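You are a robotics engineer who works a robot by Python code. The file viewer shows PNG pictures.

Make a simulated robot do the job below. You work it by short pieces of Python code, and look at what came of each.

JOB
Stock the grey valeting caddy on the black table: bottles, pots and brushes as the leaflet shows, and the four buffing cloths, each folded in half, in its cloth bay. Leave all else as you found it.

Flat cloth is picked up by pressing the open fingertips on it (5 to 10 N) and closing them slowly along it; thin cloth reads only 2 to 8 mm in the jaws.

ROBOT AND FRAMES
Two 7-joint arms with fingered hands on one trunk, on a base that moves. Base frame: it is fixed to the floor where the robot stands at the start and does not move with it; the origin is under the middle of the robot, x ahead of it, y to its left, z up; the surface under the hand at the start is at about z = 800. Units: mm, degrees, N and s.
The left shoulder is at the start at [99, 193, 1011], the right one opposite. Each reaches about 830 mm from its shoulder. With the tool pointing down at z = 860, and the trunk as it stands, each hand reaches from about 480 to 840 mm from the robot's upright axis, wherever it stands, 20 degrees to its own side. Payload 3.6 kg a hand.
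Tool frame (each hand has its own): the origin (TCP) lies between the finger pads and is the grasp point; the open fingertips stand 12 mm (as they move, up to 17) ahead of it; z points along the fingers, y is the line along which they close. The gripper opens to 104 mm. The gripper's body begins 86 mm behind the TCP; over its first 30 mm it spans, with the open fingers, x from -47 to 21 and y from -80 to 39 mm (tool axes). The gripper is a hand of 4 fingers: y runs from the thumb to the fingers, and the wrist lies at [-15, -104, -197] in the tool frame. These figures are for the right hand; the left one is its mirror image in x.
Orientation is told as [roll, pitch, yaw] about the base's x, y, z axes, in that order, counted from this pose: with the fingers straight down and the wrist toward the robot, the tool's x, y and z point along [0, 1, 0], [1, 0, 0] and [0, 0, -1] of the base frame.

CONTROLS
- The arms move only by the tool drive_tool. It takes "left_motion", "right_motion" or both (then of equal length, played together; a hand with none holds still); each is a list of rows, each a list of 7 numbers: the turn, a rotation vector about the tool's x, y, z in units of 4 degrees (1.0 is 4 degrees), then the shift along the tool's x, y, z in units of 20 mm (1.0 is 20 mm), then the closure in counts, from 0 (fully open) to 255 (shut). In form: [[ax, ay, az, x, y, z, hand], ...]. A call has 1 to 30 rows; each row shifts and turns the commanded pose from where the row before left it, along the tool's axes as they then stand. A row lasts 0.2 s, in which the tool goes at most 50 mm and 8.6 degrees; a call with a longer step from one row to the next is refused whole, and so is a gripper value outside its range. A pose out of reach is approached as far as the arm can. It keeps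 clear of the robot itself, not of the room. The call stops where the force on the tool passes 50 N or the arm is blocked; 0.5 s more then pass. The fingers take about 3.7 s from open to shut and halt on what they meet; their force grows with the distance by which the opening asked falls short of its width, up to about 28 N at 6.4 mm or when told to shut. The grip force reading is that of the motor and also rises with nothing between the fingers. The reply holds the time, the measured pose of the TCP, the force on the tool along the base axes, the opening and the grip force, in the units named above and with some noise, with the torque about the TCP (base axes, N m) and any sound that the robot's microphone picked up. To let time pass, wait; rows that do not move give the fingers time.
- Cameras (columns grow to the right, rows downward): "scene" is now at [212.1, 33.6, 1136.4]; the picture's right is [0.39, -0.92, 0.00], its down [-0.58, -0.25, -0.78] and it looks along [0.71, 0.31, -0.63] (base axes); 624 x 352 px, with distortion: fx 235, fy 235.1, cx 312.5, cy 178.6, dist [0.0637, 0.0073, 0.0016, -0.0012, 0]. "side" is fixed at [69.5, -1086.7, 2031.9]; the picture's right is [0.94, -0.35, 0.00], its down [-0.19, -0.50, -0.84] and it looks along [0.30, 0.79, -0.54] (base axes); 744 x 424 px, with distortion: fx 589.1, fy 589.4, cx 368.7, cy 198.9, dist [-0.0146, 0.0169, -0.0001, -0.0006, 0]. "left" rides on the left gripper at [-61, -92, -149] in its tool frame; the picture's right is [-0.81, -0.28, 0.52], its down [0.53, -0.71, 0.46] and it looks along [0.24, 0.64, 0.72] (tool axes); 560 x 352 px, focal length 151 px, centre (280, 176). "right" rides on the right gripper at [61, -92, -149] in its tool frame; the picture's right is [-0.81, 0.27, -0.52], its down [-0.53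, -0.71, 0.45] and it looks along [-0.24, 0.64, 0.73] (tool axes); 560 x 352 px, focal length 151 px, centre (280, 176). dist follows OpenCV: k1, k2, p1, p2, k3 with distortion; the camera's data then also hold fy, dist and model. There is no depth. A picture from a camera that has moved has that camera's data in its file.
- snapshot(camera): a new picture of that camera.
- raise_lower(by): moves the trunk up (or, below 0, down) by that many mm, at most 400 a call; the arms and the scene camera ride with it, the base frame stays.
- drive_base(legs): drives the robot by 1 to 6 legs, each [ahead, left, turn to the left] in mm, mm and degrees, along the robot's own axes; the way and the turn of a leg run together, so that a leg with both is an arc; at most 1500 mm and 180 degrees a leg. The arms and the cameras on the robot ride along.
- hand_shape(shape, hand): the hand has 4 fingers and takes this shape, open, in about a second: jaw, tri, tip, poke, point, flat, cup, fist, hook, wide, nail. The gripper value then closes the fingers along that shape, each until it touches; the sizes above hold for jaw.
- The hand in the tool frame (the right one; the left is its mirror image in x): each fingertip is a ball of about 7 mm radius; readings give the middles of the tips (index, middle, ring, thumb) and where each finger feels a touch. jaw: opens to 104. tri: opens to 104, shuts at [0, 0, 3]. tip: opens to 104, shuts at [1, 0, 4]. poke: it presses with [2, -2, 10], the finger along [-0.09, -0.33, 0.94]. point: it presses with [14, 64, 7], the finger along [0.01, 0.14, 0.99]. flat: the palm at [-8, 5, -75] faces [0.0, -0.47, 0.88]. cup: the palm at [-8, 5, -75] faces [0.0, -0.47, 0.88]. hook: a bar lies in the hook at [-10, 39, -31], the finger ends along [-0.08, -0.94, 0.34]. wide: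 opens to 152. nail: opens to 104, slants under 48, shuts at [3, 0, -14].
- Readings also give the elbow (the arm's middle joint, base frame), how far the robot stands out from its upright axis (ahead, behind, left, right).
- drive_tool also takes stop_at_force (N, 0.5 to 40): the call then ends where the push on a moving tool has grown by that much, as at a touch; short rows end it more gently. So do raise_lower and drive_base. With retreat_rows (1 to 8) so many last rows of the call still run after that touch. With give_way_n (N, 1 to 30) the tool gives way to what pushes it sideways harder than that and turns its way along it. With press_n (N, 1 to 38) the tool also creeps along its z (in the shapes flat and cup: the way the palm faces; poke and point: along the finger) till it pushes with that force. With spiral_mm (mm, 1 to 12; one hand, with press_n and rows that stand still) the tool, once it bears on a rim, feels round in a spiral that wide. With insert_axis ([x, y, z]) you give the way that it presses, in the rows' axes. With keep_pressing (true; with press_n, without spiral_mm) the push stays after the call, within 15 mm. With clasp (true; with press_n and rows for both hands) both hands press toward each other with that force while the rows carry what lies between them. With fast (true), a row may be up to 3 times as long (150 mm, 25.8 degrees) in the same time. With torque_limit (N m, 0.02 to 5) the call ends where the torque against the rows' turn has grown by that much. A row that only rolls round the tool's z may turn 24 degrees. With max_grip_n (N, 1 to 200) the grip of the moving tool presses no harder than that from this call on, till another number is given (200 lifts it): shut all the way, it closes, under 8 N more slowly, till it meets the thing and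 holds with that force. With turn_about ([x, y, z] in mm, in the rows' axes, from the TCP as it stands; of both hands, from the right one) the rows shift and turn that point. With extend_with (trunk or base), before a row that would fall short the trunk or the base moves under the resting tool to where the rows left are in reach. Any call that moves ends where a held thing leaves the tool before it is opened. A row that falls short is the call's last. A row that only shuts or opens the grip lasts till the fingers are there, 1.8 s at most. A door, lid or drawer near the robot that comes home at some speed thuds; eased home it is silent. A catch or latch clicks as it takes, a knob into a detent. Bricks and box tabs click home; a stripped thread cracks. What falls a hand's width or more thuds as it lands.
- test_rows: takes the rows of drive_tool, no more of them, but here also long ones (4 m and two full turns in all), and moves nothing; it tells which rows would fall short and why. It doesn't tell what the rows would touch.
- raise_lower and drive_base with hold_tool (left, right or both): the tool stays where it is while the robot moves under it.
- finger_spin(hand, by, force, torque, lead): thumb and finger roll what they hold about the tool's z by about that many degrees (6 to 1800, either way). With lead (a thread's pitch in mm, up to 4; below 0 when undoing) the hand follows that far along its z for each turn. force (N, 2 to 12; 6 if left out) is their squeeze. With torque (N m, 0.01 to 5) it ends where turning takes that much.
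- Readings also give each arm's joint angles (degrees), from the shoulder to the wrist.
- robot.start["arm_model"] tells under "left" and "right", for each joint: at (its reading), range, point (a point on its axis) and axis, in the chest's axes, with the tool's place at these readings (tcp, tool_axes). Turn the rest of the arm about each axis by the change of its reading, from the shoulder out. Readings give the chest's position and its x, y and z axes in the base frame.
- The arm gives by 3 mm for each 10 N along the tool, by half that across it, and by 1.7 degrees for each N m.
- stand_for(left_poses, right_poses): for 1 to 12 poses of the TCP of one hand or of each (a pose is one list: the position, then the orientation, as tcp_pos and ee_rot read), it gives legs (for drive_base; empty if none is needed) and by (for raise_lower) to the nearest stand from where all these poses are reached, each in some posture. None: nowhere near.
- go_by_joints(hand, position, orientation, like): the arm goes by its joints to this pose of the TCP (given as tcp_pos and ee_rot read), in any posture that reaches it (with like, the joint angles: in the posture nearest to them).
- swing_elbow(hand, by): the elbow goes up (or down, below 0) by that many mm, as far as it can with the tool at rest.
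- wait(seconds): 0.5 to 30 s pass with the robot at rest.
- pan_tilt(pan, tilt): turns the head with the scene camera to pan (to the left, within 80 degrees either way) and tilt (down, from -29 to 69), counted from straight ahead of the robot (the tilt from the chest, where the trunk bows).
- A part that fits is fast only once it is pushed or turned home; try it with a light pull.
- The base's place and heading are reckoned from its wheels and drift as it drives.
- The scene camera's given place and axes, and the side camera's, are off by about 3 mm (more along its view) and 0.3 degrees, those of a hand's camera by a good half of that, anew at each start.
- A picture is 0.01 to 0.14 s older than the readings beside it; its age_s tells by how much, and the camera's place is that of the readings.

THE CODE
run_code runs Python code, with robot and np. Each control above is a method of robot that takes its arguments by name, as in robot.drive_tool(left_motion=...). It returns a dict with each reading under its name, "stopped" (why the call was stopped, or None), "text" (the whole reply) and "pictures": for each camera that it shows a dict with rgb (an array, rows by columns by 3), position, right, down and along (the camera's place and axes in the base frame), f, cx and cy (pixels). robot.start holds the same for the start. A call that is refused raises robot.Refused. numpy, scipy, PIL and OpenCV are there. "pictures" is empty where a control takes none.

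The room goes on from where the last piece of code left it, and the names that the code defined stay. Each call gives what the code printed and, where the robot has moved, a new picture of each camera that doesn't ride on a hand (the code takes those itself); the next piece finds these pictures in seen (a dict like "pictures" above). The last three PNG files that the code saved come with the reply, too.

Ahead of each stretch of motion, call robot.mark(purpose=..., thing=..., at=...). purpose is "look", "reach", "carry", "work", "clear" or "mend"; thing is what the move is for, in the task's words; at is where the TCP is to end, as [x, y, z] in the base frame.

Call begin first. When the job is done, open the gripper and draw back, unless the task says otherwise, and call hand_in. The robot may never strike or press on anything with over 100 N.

Request:
begin()

```text
The code runs in /workdir/runs/start0.
time: 0.0
left_tcp_pos: [402.8, 419.8, 1031.1]
left_ee_rot: [-0.1, 0.0, 0.2]
left_contact_force: [0.0, 0.0, 0.0]
left_wrist_torque: [0.0, 0.0, 0.0]
left_grip_width: 103.8
left_grip_force: 0.1
left_shape: jaw
left_fingertips: [[-6.1, 57.4, 3.4], [10.8, 59.3, 4.0], [28.0, 59.4, 0.8], [0.6, -59.0, 1.6]]
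left_joint angles: [44.4, 85.9, 42.7, 112.6, 91.6, -103.1, 20.6]
left_elbow: [120.0, 505.0, 1011.0]
right_tcp_pos: [413.4, -74.4, 1043.1]
right_ee_rot: [0.0, 0.1, 0.0]
right_contact_force: [0.0, 0.0, 0.0]
right_wrist_torque: [0.0, 0.0, 0.0]
right_grip_width: 103.8
right_grip_force: 0.0
right_shape: jaw
right_fingertips: [[6.1, 57.8, 2.7], [-10.9, 59.0, 3.0], [-27.7, 59.1, 0.2], [-0.2, -59.8, 1.2]]
right_joint angles: [158.2, 38.5, -71.6, 125.3, -85.3, 104.7, -93.3]
right_elbow: [318.0, -365.0, 1153.0]
trunk travel left (down, up): [-239.0, 297.0]
robot x, y, heading: [2.5, -1.3, -0.0]
stands out: [490.0, 290.0, 570.0, 440.0]
chest position: [82.6, -0.0, 1023.6]
chest axes: [[0.7951, 0.0, -0.6064], [0.0, 1.0, 0.0], [0.6064, 0.0, 0.7951]]
head pan, tilt: [23.1, 39.0]
at 0 s; pictures: scene, side
```

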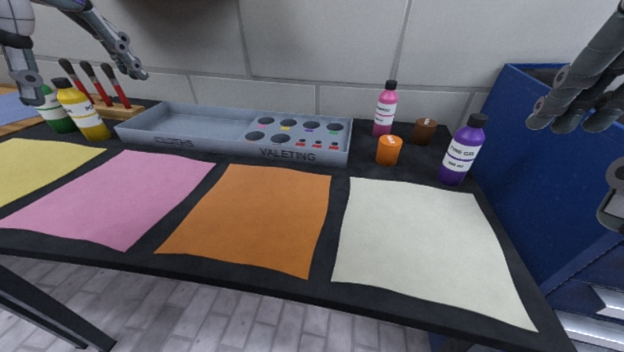

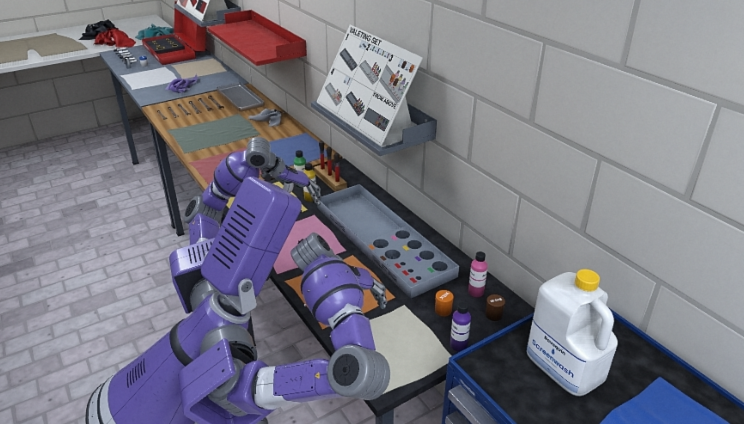

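```python
from PIL import Image
import cv2
print(robot.start.keys())
for k,p in robot.start['pictures'].items():
    print(k,{a:b for a,b in p.items() if a!='rgb'})
def save(p,name,s=3,box=None):
    im=Image.fromarray(p['rgb'] if isinstance(p,dict) else p)
    if box: im=im.crop(box)
    im=im.resize((int(im.width*s),int(im.height*s)),Image.LANCZOS); im.save(name)
P0=robot.start['pictures']
save(P0['scene'],'scene.png',3)
save(P0['side'],'side.png',6,(290,10,470,160))
save(P0['side'],'side2.png',5,(250,120,530,370))
print(robot.start['arm_model'])
import os; print(os.getcwd(), os.listdir('.'))
```

```text
dict_keys(['stopped', 'text', 'time', 'left_tcp_pos', 'left_ee_rot', 'left_contact_force', 'left_wrist_torque', 'left_grip_width', 'left_grip_force', 'left_shape', 'left_fingertips', 'left_joint angles', 'left_elbow', 'right_tcp_pos', 'right_ee_rot', 'right_contact_force', 'right_wrist_torque', 'right_grip_width', 'right_grip_force', 'right_shape', 'right_fingertips', 'right_joint angles', 'right_elbow', 'trunk travel left (down, up)', 'robot x, y, heading', 'stands out', 'chest position', 'chest axes', 'head pan, tilt', 'pictures', 'arm_model'])
scene {'position': array([ 212.1,   33.6, 1136.4]), 'right': array([ 0.3929, -0.9196,  0.    ]), 'down': array([-0.5784, -0.2471, -0.7774]), 'along': array([ 0.7149,  0.3055, -0.629 ]), 'f': 235.0, 'cx': 312.5, 'cy': 178.6, 'fy': 235.1, 'dist': array([ 0.0637,  0.0073,  0.0016, -0.0012,  0.    ]), 'model': 'radial', 'age_s': 0.02}
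right {'position': array([ 322.1,  -13.9, 1193.4]), 'right': array([ 0.2758, -0.8105,  0.5167]), 'down': array([-0.7153, -0.5322, -0.4528]), 'along': array([ 0.642 , -0.2447, -0.7266]), 'f': 151.4, 'cx': 280.0, 'cy': 176.0, 'age_s': 0.026}
left {'position': array([ 311.9,  359.1, 1180.8]), 'right': array([-0.2736, -0.8125, -0.5147]), 'down': array([-0.7151,  0.5297, -0.4561]), 'along': array([ 0.6433,  0.2433, -0.726 ]), 'f': 151.4, 'cx': 280.0, 'cy': 176.0, 'age_s': 0.021}
side {'position': array([   69.5, -1086.7,  2031.9]), 'right': array([ 0.9356, -0.3531,  0.    ]), 'down': array([-0.19  , -0.5035, -0.8429]), 'along': array([ 0.2976,  0.7886, -0.5381]), 'f': 589.1, 'cx': 368.7, 'cy': 198.9, 'fy': 589.4, 'dist': array([-0.0146,  0.0169, -0.0001, -0.0006,  0.    ]), 'model': 'radial', 'age_s': 0.038}
{'left': {'at': [44.36, 85.86, 42.73, 112.65, 91.6, -103.09, 20.58], 'range': [[-66.0, 170.0], [-23.0, 147.0], [-147.0, 147.0], [2.0, 144.0], [-164.0, 164.0], [-115.0, 115.0], [-172.0, 172.0]], 'point': [[20.0, 124.6, 0.0], [20.0, 192.6, 0.0], [24.7, 286.0, -4.8], [37.3, 505.2, 13.0], [41.8, 501.4, 109.5], [47.4, 435.0, 293.6], [100.4, 435.0, 278.8]], 'axis': [[0.0, -1.0, 0.0], [0.7149, 0.0, 0.6992], [-0.0504, -0.9974, 0.0516], [0.9974, -0.053, -0.0494], [-0.0285, 0.3389, -0.9404], [-0.0944, -0.9375, -0.335], [-0.9628, 0.0004, 0.2703]], 'slides': [False, False, False, False, False, False, False], 'tcp': [250.1, 419.8, 200.2], 'tool_axes': [[-0.0007, 1.0, -0.0038], [0.7953, 0.0028, 0.6063], [0.6063, -0.0026, -0.7953]]}, 'right': {'at': [158.18, 38.5, -71.62, 125.31, -85.34, 104.67, -93.32], 'range': [[-66.0, 170.0], [-23.0, 147.0], [-147.0, 147.0], [2.0, 144.0], [-164.0, 164.0], [-115.0, 115.0], [-172.0, 172.0]], 'point': [[20.0, -124.6, 0.0], [20.0, -192.6, 0.0], [47.2, -250.9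, 68.0], [108.6, -365.2, 246.1], [93.3, -278.4, 286.0], [48.7, -89.3, 310.1], [101.6, -89.3, 295.1]], 'axis': [[0.0, -1.0, 0.0], [0.9283, 0.0, -0.3717], [0.2909, -0.6225, 0.7266], [-0.954, -0.2467, 0.1706], [-0.2278, 0.9659, 0.1232], [-0.272, 0.0584, -0.9605], [0.9622, -0.0006, -0.2725]], 'slides': [False, False, False, False, False, False, False], 'tcp': [251.2, -74.4, 216.1], 'tool_axes': [[0.0007, 1.0, 0.0004], [0.7967, -0.0008, 0.6044], [0.6044, -0.0001, -0.7967]]}}
/workdir/runs/start0 ['now.json', '.link', '.new', '.mark', 'side2.png', 'scene.png', '.shown', 'printed.txt', 'pics', 'side.png']
at 0 s; pictures: scene.png, side.png, side2.png
```

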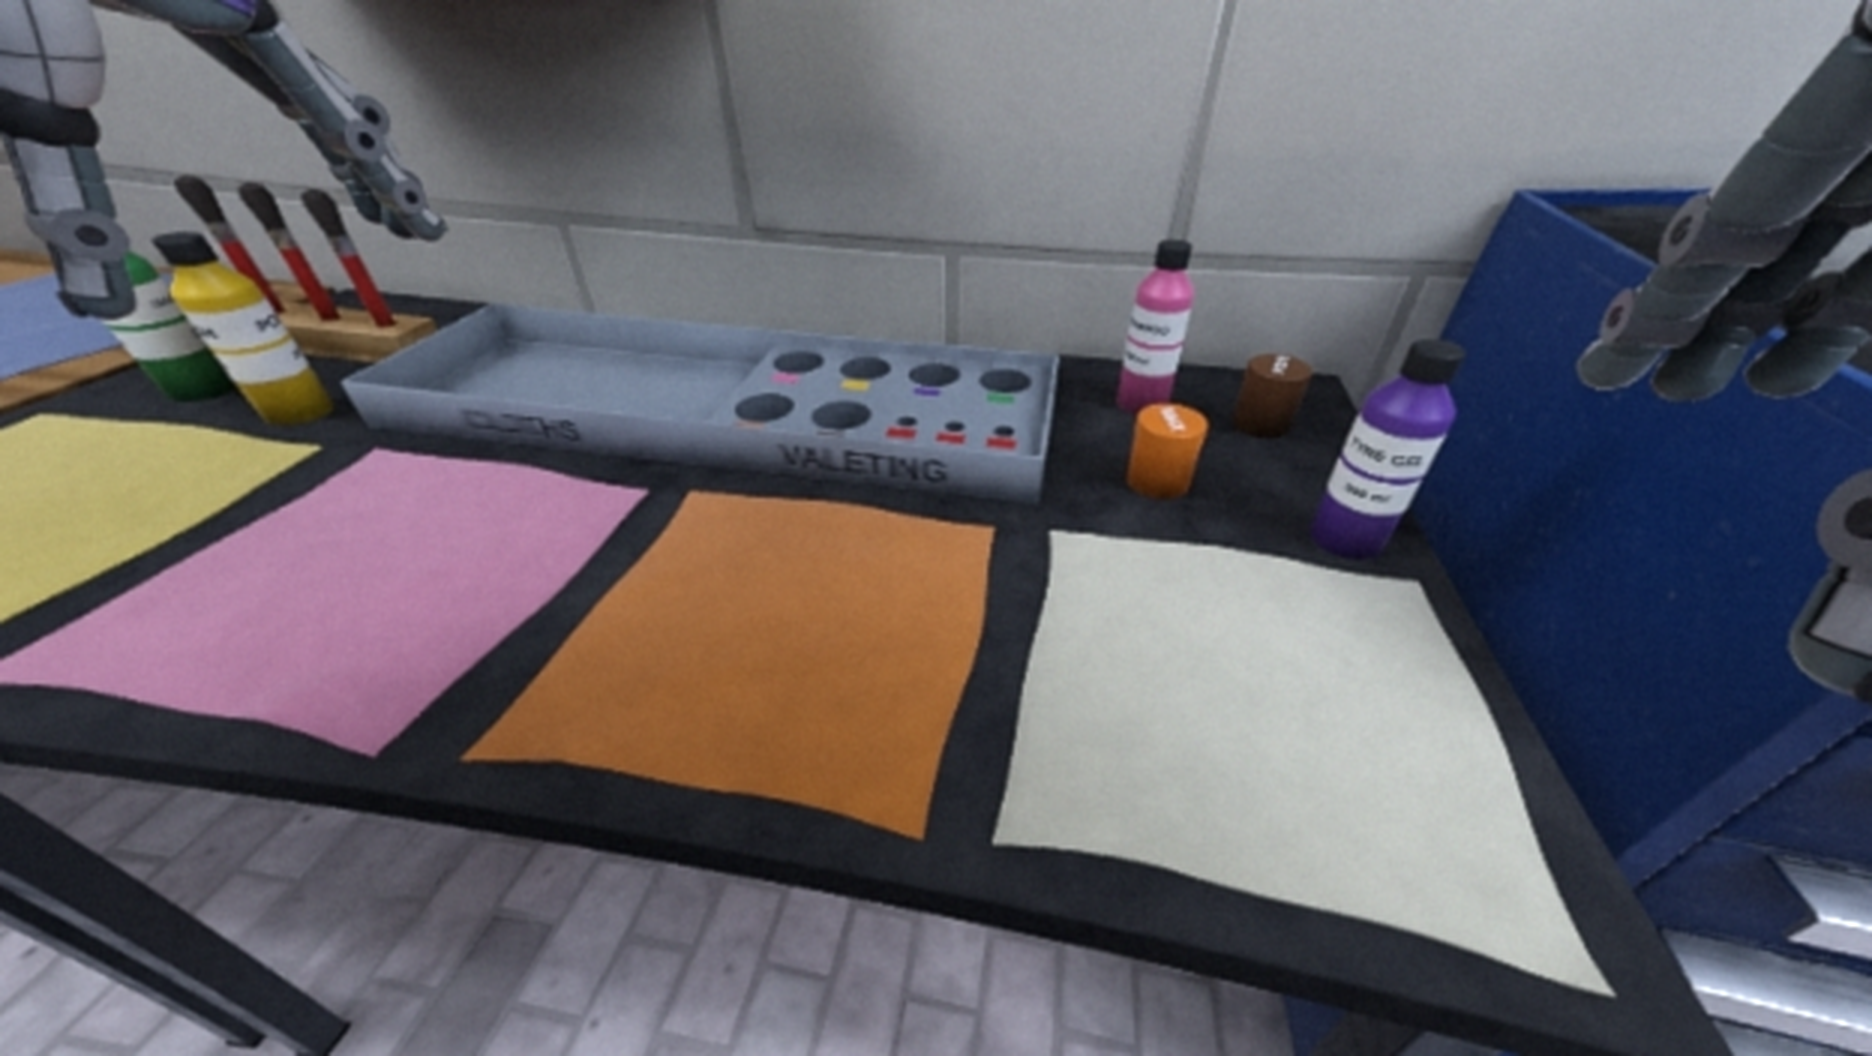

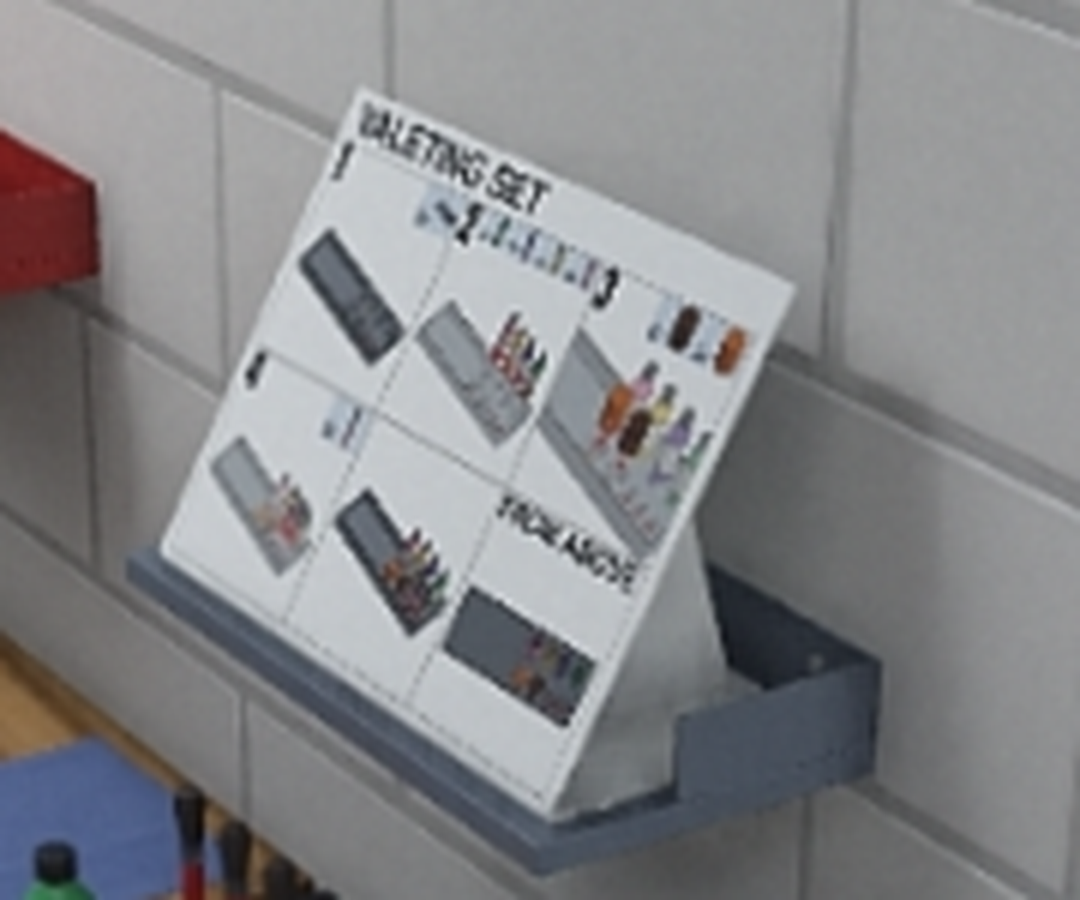

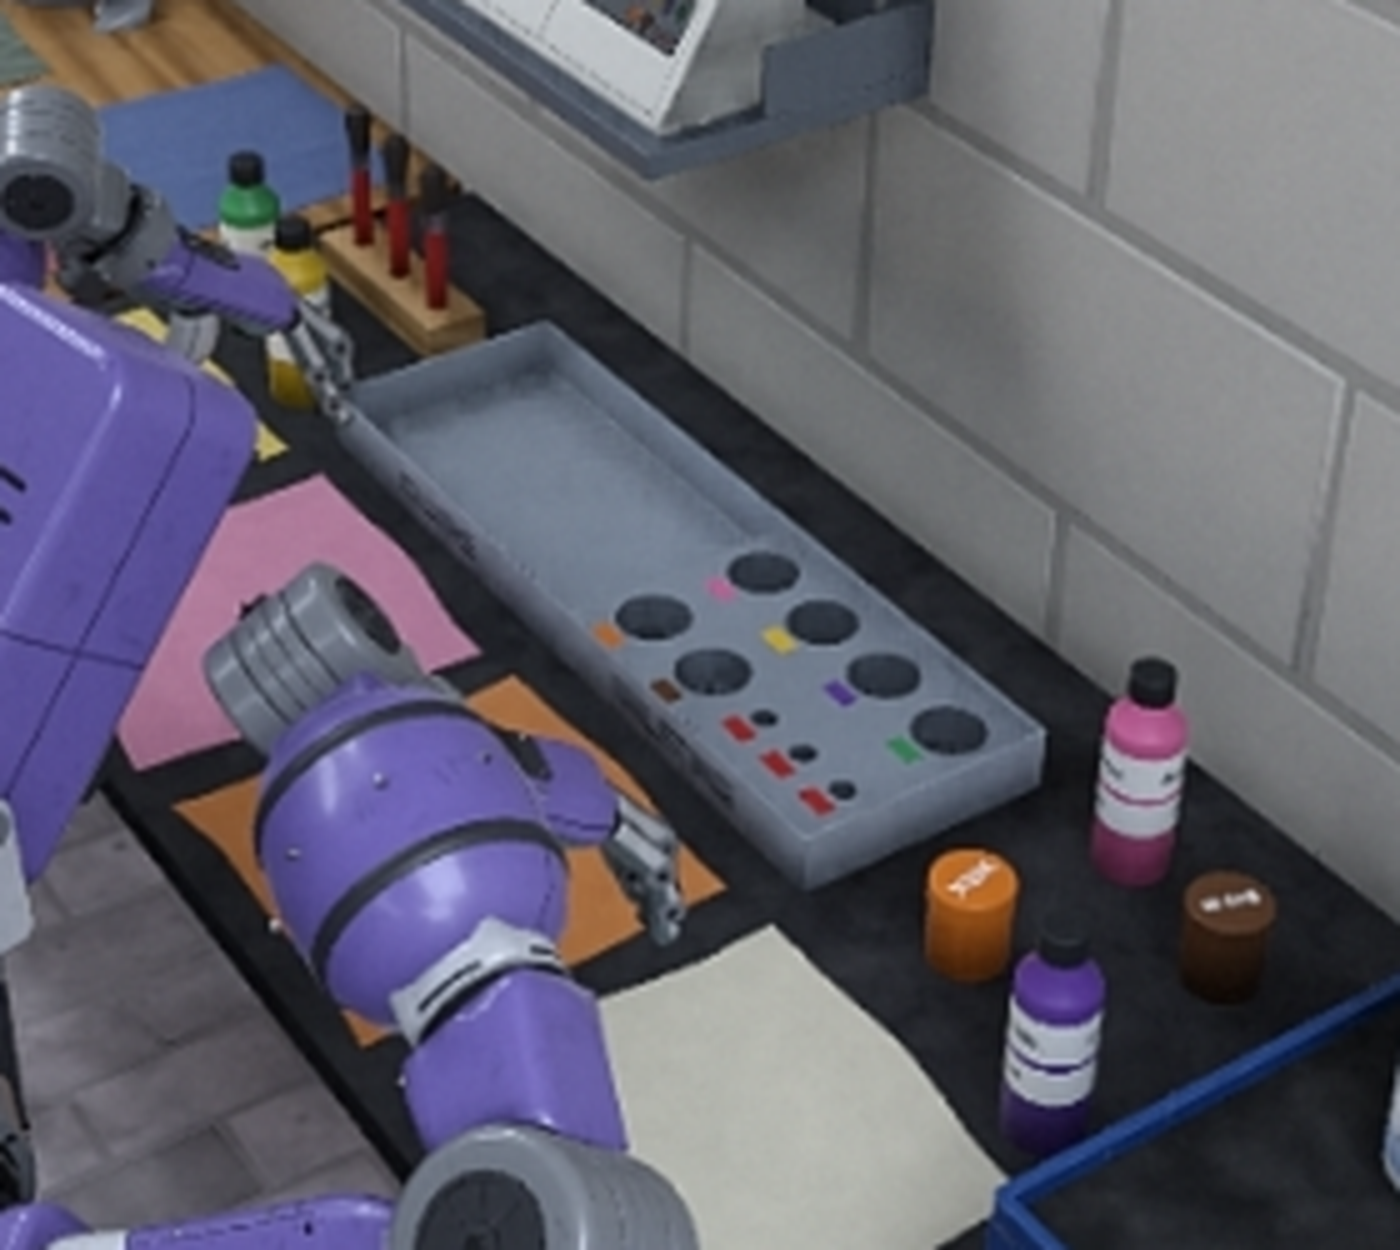

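```python
from scipy.spatial.transform import Rotation as Rot
def Kd(p):
    K=np.array([[p['f'],0,p['cx']],[0,p.get('fy',p['f']),p['cy']],[0,0,1.]])
    return K,np.array(p.get('dist',np.zeros(5)),float)
def Rc(p):
    R=np.array([p['right'],p['down'],p['along']],float).T
    U,_,V=np.linalg.svd(R); return U@V
def ray(p,uv):
    K,d=Kd(p)
    n=cv2.undistortPointsIter(np.array(uv,float).reshape(1,1,2),K,d,None,None,(3,100,1e-9)).ravel()
    v=Rc(p)@np.array([n[0],n[1],1.]); return v/np.linalg.norm(v)
def onz(p,uv,z):
    v=ray(p,uv); o=np.array(p['position'],float); return o+v*(z-o[2])/v[2]
def proj(p,X):
    X=np.atleast_2d(np.array(X,float)); K,d=Kd(p)
    c=(X-np.array(p['position']))@Rc(p)
    uv,_=cv2.projectPoints(c,np.zeros(3),np.zeros(3),K,d); return uv.reshape(-1,2)
def tri(*obs):
    A=np.zeros((3,3));b=np.zeros(3)
    for p,uv in obs:
        v=ray(p,uv);M=np.eye(3)-np.outer(v,v);A+=M;b+=M@np.array(p['position'])
    X=np.linalg.solve(A,b)
    return X,[np.round(proj(p,X)[0]-np.array(uv),1) for p,uv in obs]
np.set_printoptions(precision=1,suppress=True)
sc,sd=P0['scene'],P0['side']
def s3(x,y): return ((x+.5)/3-.5,(y+.5)/3-.5)
def d5(x,y): return (250+(x+.5)/5-.5,120+(y+.5)/5-.5)
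pairs={'white far-left':((1051,531),(772,926)),'orange far-right':((995,527),(726,886)),'orange far-left':((689,491),(514,675)),'pink far right':((650,489),(480,654)),'pink far left':((376,448),(320,476)),'orange near left':((461,760),(174,804)),'pink near right':((377,757),(135,770)),'yellow far right':((323,447),(287,451)),
'caddy NR top':((1044,458),(808,838)),'caddy FR top':((1059,354),(1044,732)),'caddy FL top':((487,304),(545,322)),'caddy NR bot':((1038,501),(808,888)),
'pinkhole':((798,362),(763,572)),'yelhole':((865,368),(822,622)),'purhole':((933,374),(883,675)),'grnhole':((1005,380),(948,729)),'orhole':((764,407),(653,617)),'brhole':((841,415),(713,671)),'b1':((906,421),(765,718)),'b2':((954,426),(803,753)),'b3':((1003,431),(843,790)),
'pinkcap':((1175,245),(1153,668)),'purcap':((1437,349),(1066,936)),'orpot':((1172,418),(973,877)),'brpot':((1280,366),(1229,900)),'yelcap':((179,238),(292,222))}
for k,(a,b) in pairs.items(): print(k,*tri((sc,s3(*a)),(sd,d5(*b))))
save(P0['left'],'l.png',3);save(P0['right'],'r.png',3)
```

```text
white far-left [639.9 122.3 797.9] [array([-0.2, -0.7]), array([-0.1,  0.6])]
orange far-right [627.  163.8 798.8] [array([-0.3, -0.9]), array([-0.2,  0.7])]
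orange far-left [578.1 417.7 792.6] [array([-0.3, -0.4]), array([0. , 0.3])]
pink far right [562.2 442.3 797.7] [array([-0.2, -0.2]), array([0. , 0.2])]
pink far left [521.1 694.9 795.8] [array([0.3, 0.1]), array([-0.1, -0.1])]
orange near left [326.8 365.3 793.7] [array([ 0.2, -2. ]), array([-0.5,  0.8])]
pink near right [311.5 405.8 795.1] [array([ 0. , -1.7]), array([-0.4,  0.7])]
yellow far right [508.4 741.7 792.1] [array([0.3, 0.1]), array([-0.1, -0.1])]
caddy NR top [670.7 141.7 842. ] [array([-0.4, -0.9]), array([-0.1,  0.8])]
caddy FR top [852.9 180.9 843. ] [array([-0.2, -0.5]), array([0. , 0.5])]
caddy FL top [732.9 787.5 834.3] [array([0.7, 0.4]), array([-0.3, -0.4])]
caddy NR bot [673.1 143.3 799.2] [array([-0.3, -1. ]), array([-0.2,  0.8])]
pinkhole [763.6 422.3 828.1] [array([-0.3, -0.4]), array([0.1, 0.4])]
yelhole [777.7 354.6 828.6] [array([-0.3, -0.4]), array([0.1, 0.4])]
purhole [791.2 287.4 828.9] [array([-0.2, -0.3]), array([0. , 0.3])]
grnhole [804.8 218.8 830.5] [array([-0.3, -0.6]), array([0. , 0.5])]
orhole [673.3 401.7 827.5] [array([-0.3, -0.4]), array([0.1, 0.4])]
brhole [688.1 331.7 827.8] [array([-0.3, -0.5]), array([0. , 0.5])]
b1 [700.4 273.8 828.3] [array([-0.3, -0.5]), array([0. , 0.4])]
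b2 [708.5 231.9 828.8] [array([-0.3, -0.6]), array([-0. ,  0.5])]
b3 [717.3 190.2 828.6] [array([-0.2, -0.5]), array([-0. ,  0.5])]
pinkcap [872.3  97.7 948. ] [array([-0.4, -1. ]), array([0.1, 0.9])]
purcap [716.8 -82.5 945.4] [array([0.1, 0.2]), array([ 0. , -0.1])]
orpot [739.6  59.4 858.4] [array([-0.3, -0.7]), array([-0.1,  0.6])]
brpot [870.3 -11.8 857.9] [array([-0.3, -0.8]), array([-0.1,  0.8])]
yelcap [543.3 822.  942.2] [array([0.4, 0.1]), array([-0.2, -0.1])]
at 0 s; pictures: l.png, r.png
```

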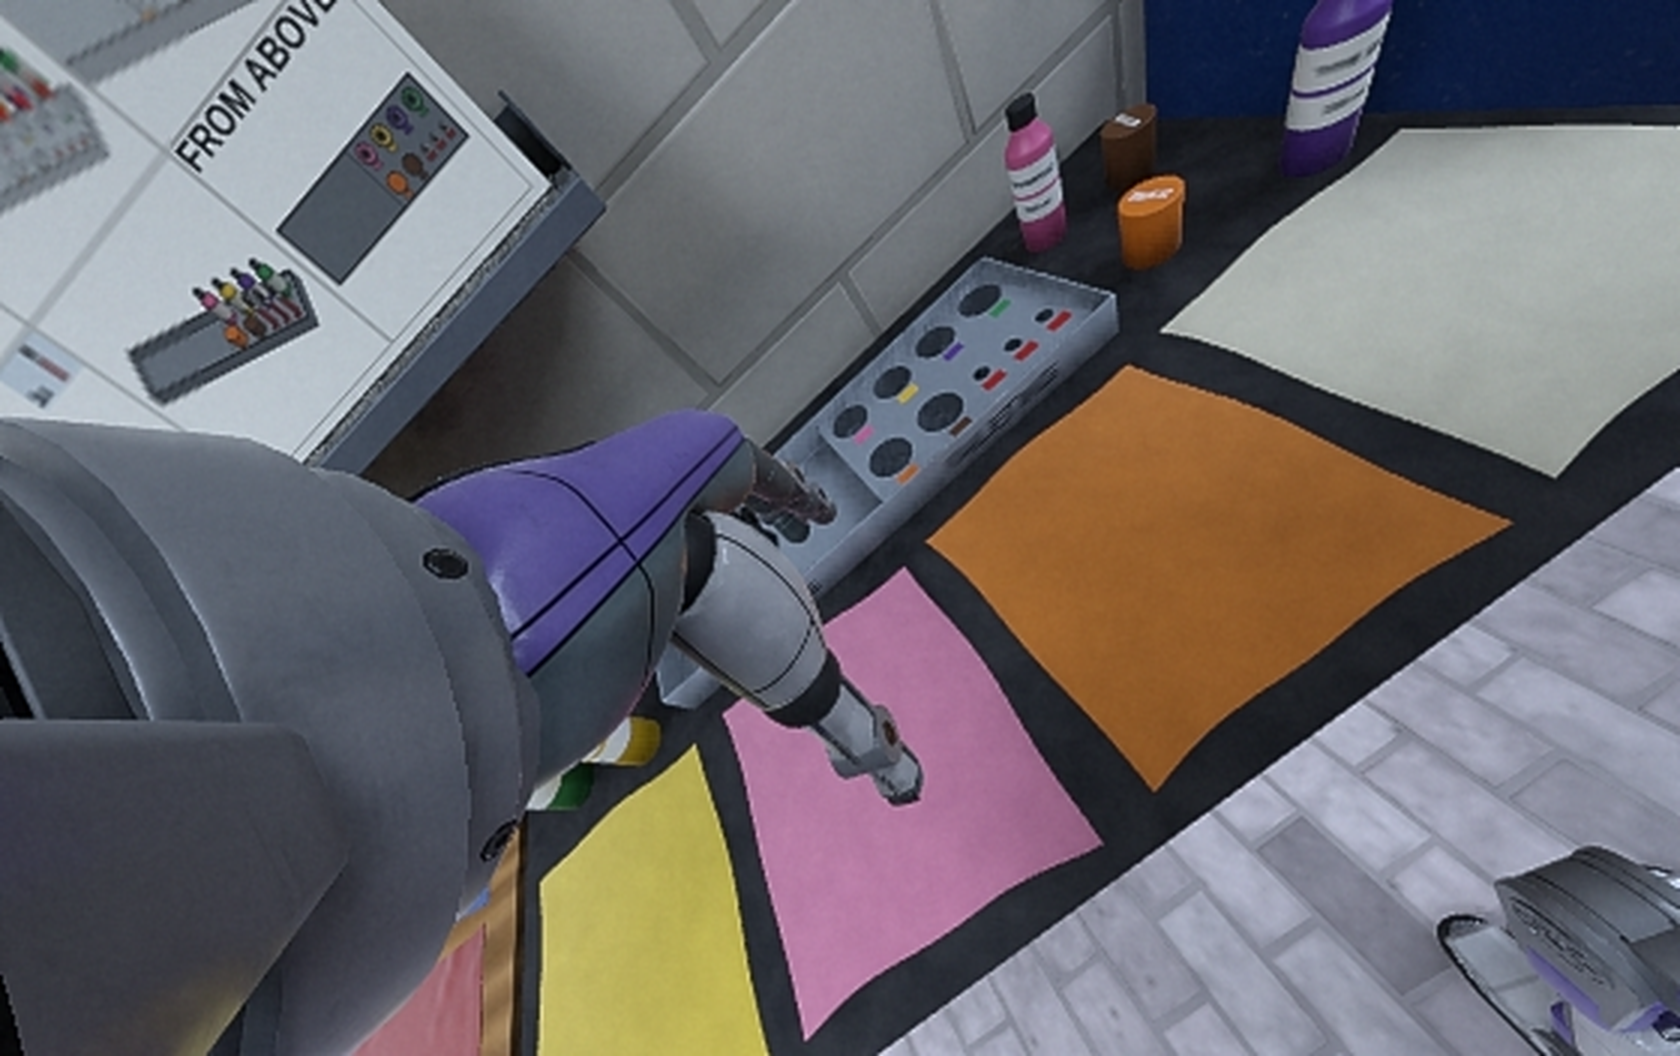

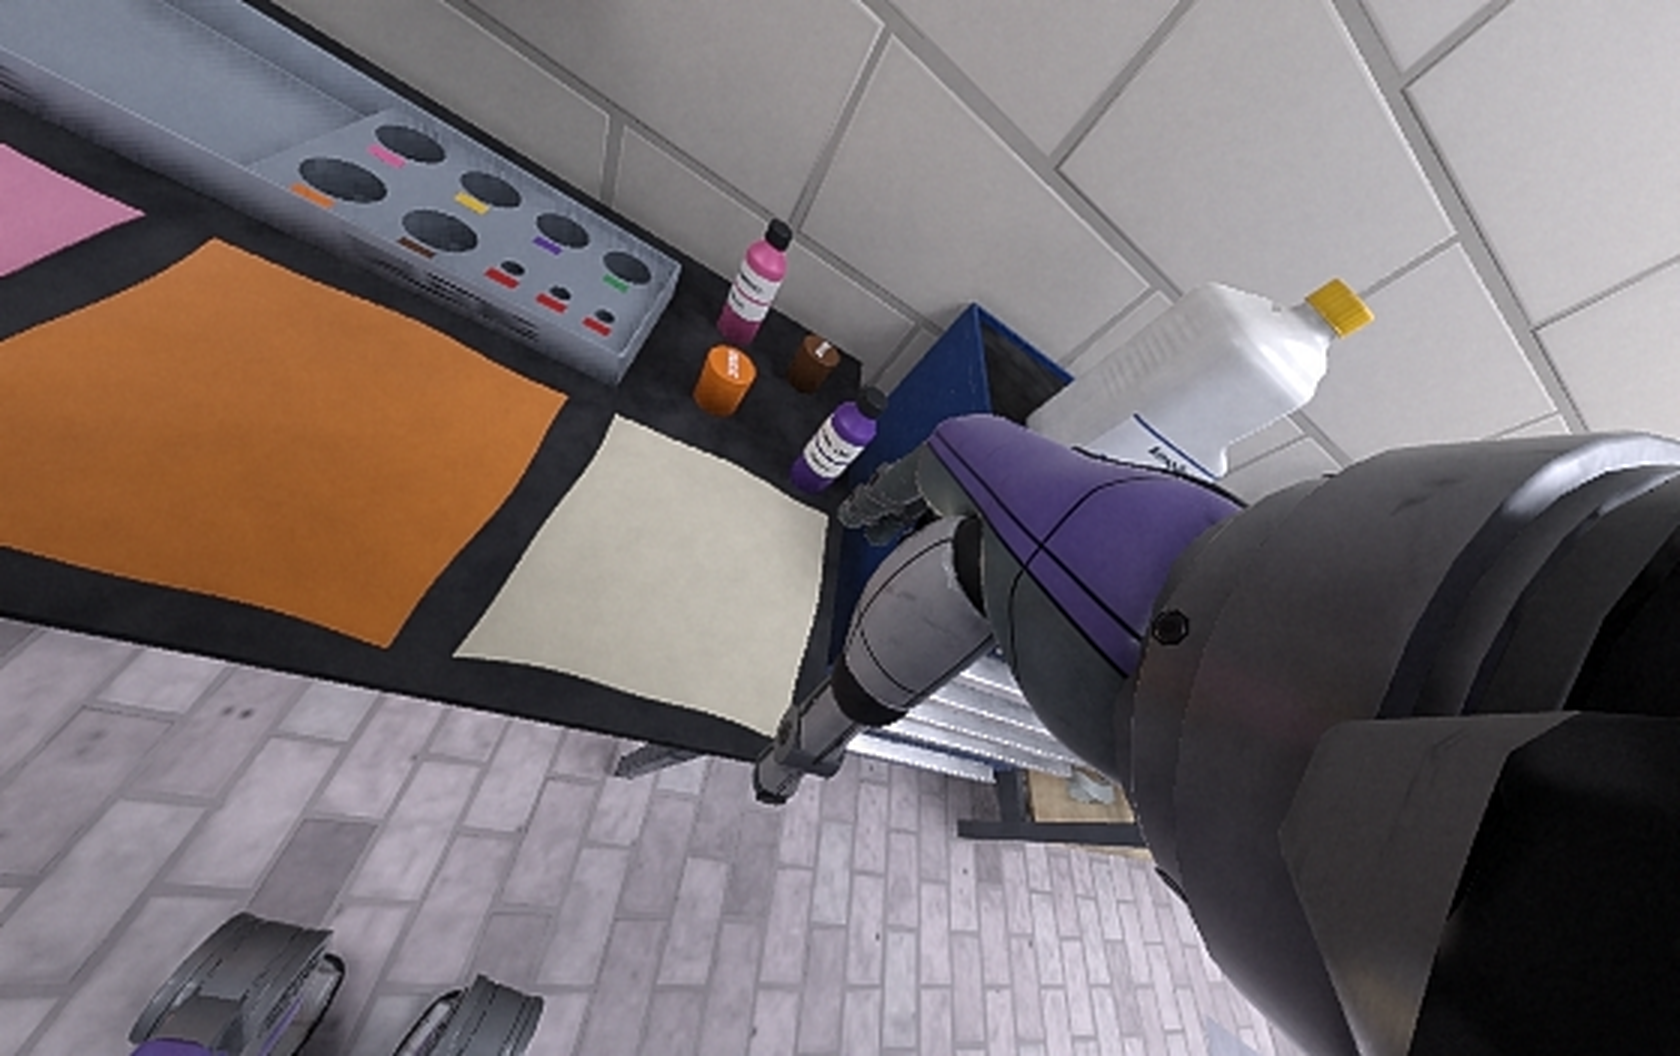

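```python
robot.mark(purpose="look",thing="leaflet",at=[402.8,419.8,1031.1])
r=robot.pan_tilt(pan=50,tilt=5)
print(r['text'])
print(r['pictures'].keys())
p=robot.snapshot(camera='scene'); print(p.keys())
pl=p['pictures']['scene']; print({a:b for a,b in pl.items() if a!='rgb'})
save(pl,'a.png',3)
```

```text
time: 1.4
left_tcp_pos: [402.8, 419.8, 1031.1]
left_ee_rot: [-0.1, 0.0, 0.2]
left_contact_force: [0.0, 0.0, 0.0]
left_wrist_torque: [0.0, 0.01, 0.0]
left_grip_width: 103.8
left_grip_force: 0.0
left_shape: jaw
left_fingertips: [[-6.1, 57.4, 3.4], [10.8, 59.3, 4.0], [28.0, 59.4, 0.8], [0.6, -59.0, 1.6]]
left_joint angles: [44.4, 85.9, 42.7, 112.6, 91.6, -103.1, 20.6]
left_elbow: [120.0, 505.0, 1011.0]
right_tcp_pos: [413.4, -74.4, 1043.1]
right_ee_rot: [0.0, 0.1, 0.0]
right_contact_force: [0.1, 0.2, 0.0]
right_wrist_torque: [-0.02, 0.02, -0.01]
right_grip_width: 103.8
right_grip_force: 0.1
right_shape: jaw
right_fingertips: [[6.1, 57.8, 2.7], [-10.9, 59.0, 3.0], [-27.7, 59.1, 0.2], [-0.2, -59.8, 1.2]]
right_joint angles: [158.2, 38.5, -71.6, 125.3, -85.3, 104.7, -93.3]
right_elbow: [318.0, -365.0, 1153.0]
trunk travel left (down, up): [-239.0, 297.0]
robot x, y, heading: [2.5, -1.3, -0.0]
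stands out: [490.0, 290.0, 570.0, 440.0]
chest position: [82.6, -0.0, 1023.6]
chest axes: [[0.7951, 0.0, -0.6064], [0.0, 1.0, 0.0], [0.6064, 0.0, 0.7951]]
head pan, tilt: [50.1, 5.1]
dict_keys([])
dict_keys(['stopped', 'text', 'taken', 'pictures'])
{'position': array([ 192.2,   70.4, 1190.5]), 'right': array([ 0.8, -0.6,  0. ]), 'down': array([-0.1, -0.1, -1. ]), 'along': array([ 0.6,  0.8, -0.1]), 'f': 235.0, 'cx': 312.5, 'cy': 178.6, 'fy': 235.1, 'dist': array([ 0.1,  0. ,  0. , -0. ,  0. ]), 'model': 'radial', 'age_s': 0.019}
at 1 s; pictures: scene, side, a.png
```

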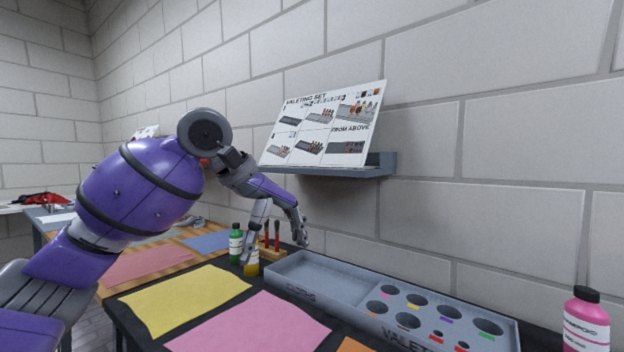

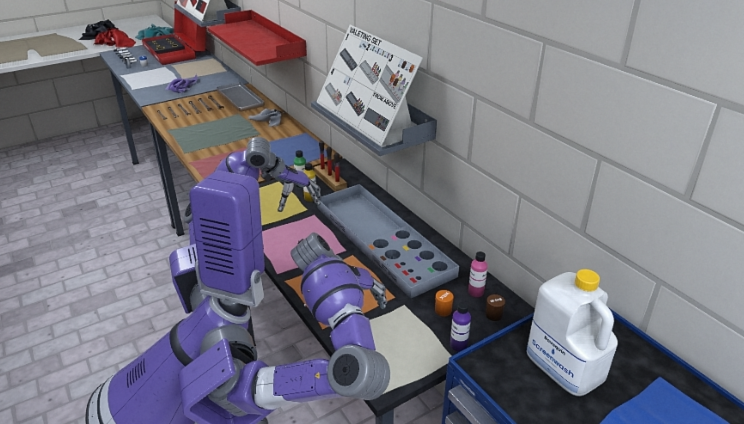

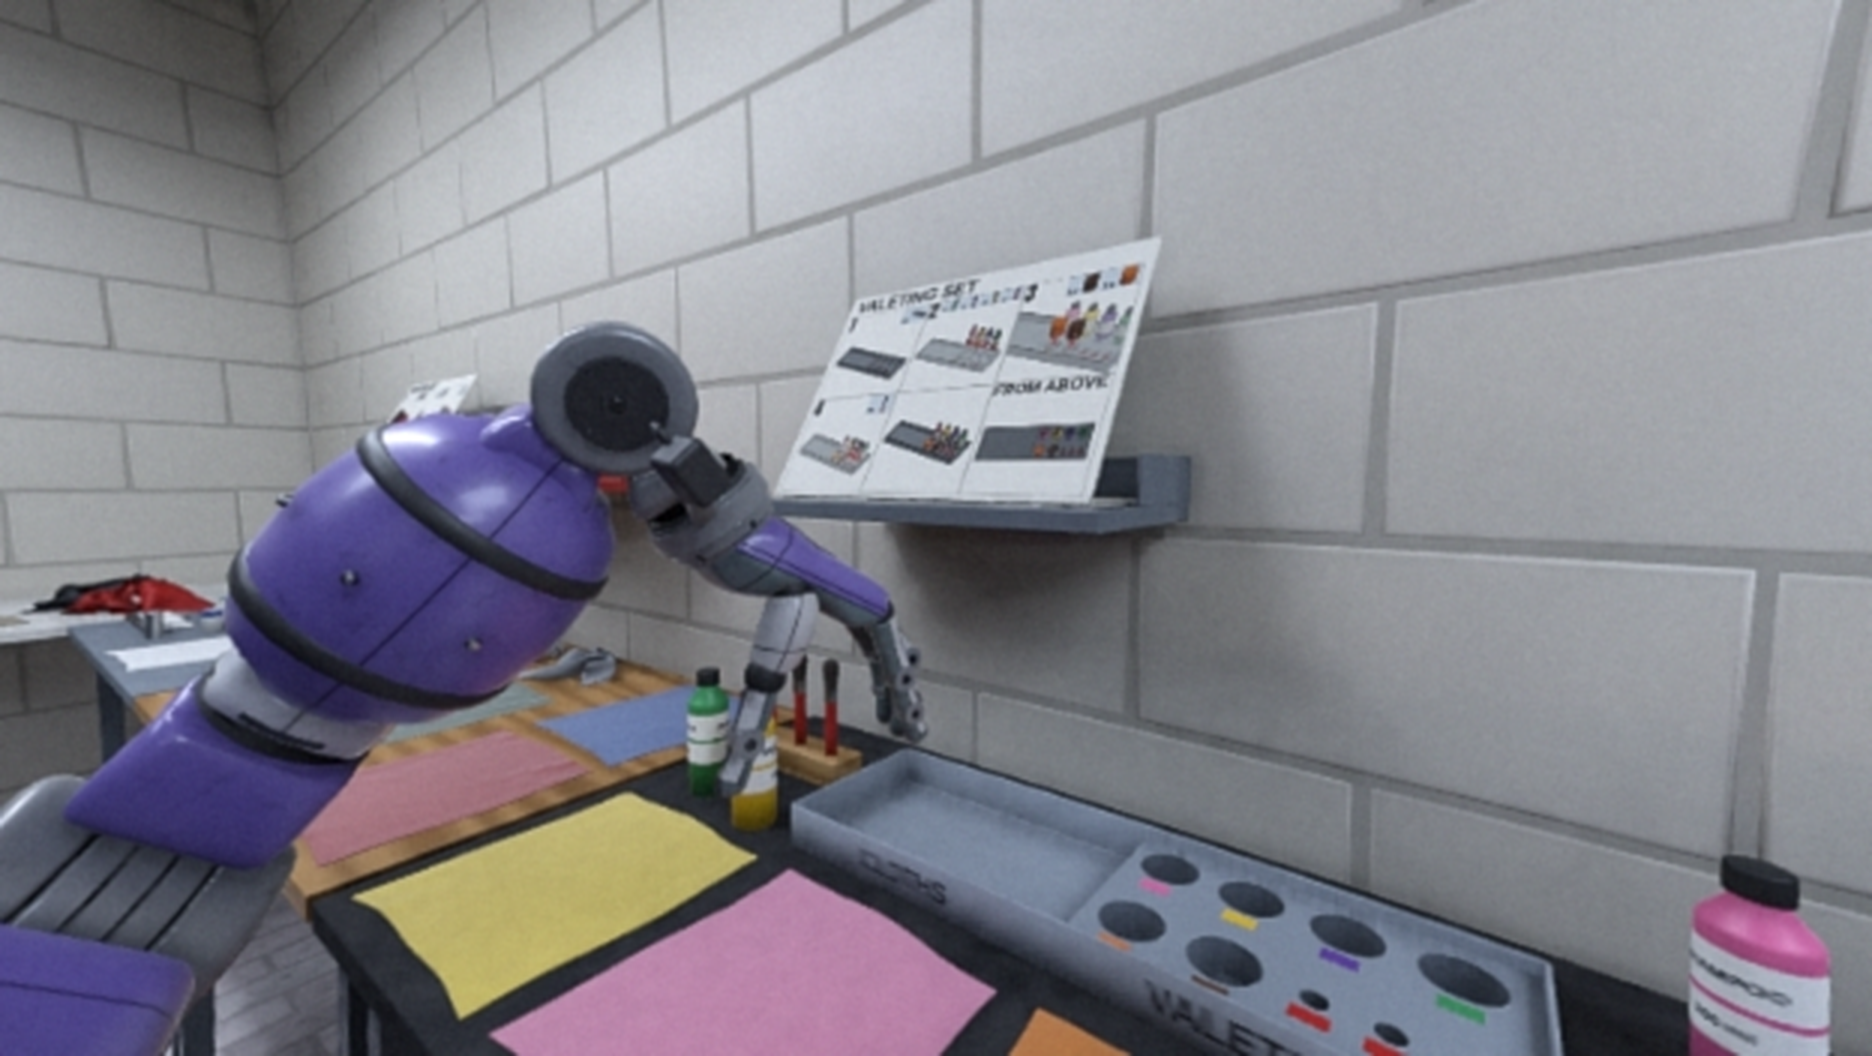

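```python
np.set_printoptions(precision=1,suppress=True)
def snap(cam,n=1):
    ps=[robot.snapshot(camera=cam)['pictures'][cam] for i in range(n)]
    p=dict(ps[-1]); p['rgb']=np.mean([q['rgb'].astype(float) for q in ps],0).round().astype(np.uint8); return p
pl=snap('scene',6); sd1=snap('side',6); lf=snap('left',6)
def rect(p,q,W=1400,H=1000):
    M=cv2.getPerspectiveTransform(np.float32(q),np.float32([[20,20],[W-20,20],[W-20,H-20],[20,H-20]]))
    return cv2.warpPerspective(p['rgb'],M,(W,H),flags=cv2.INTER_CUBIC)
f6=lambda x,y:(290+(x+.5)/6-.5,10+(y+.5)/6-.5)
qs=[f6(360,88),f6(797,287),f6(553,815),f6(160,548)]
qc=[s3(856,299),s3(1160,236),s3(1090,500),s3(775,497)]
for a,b in zip(qs,qc): print(tri((sd1,a),(pl,b)))
Image.fromarray(rect(sd1,qs)).save('a.png');Image.fromarray(rect(pl,qc)).save('b.png')
save(lf,'c.png',6,(0,0,220,170))
```

```text
(array([ 747.4,  907.3, 1427.9]), [array([-0.5, -0.3]), array([0.4, 0.2])])
(array([ 842.2,  497.6, 1427.3]), [array([-0.4, -0.4]), array([0.4, 0.4])])
(array([ 698.7,  464.9, 1166.5]), [array([-0.2, -0.3]), array([0.3, 0.3])])
(array([ 607.5,  889.1, 1161.6]), [array([0.1, 0.1]), array([-0.1, -0.1])])
at 1 s; pictures: a.png, b.png, c.png
```

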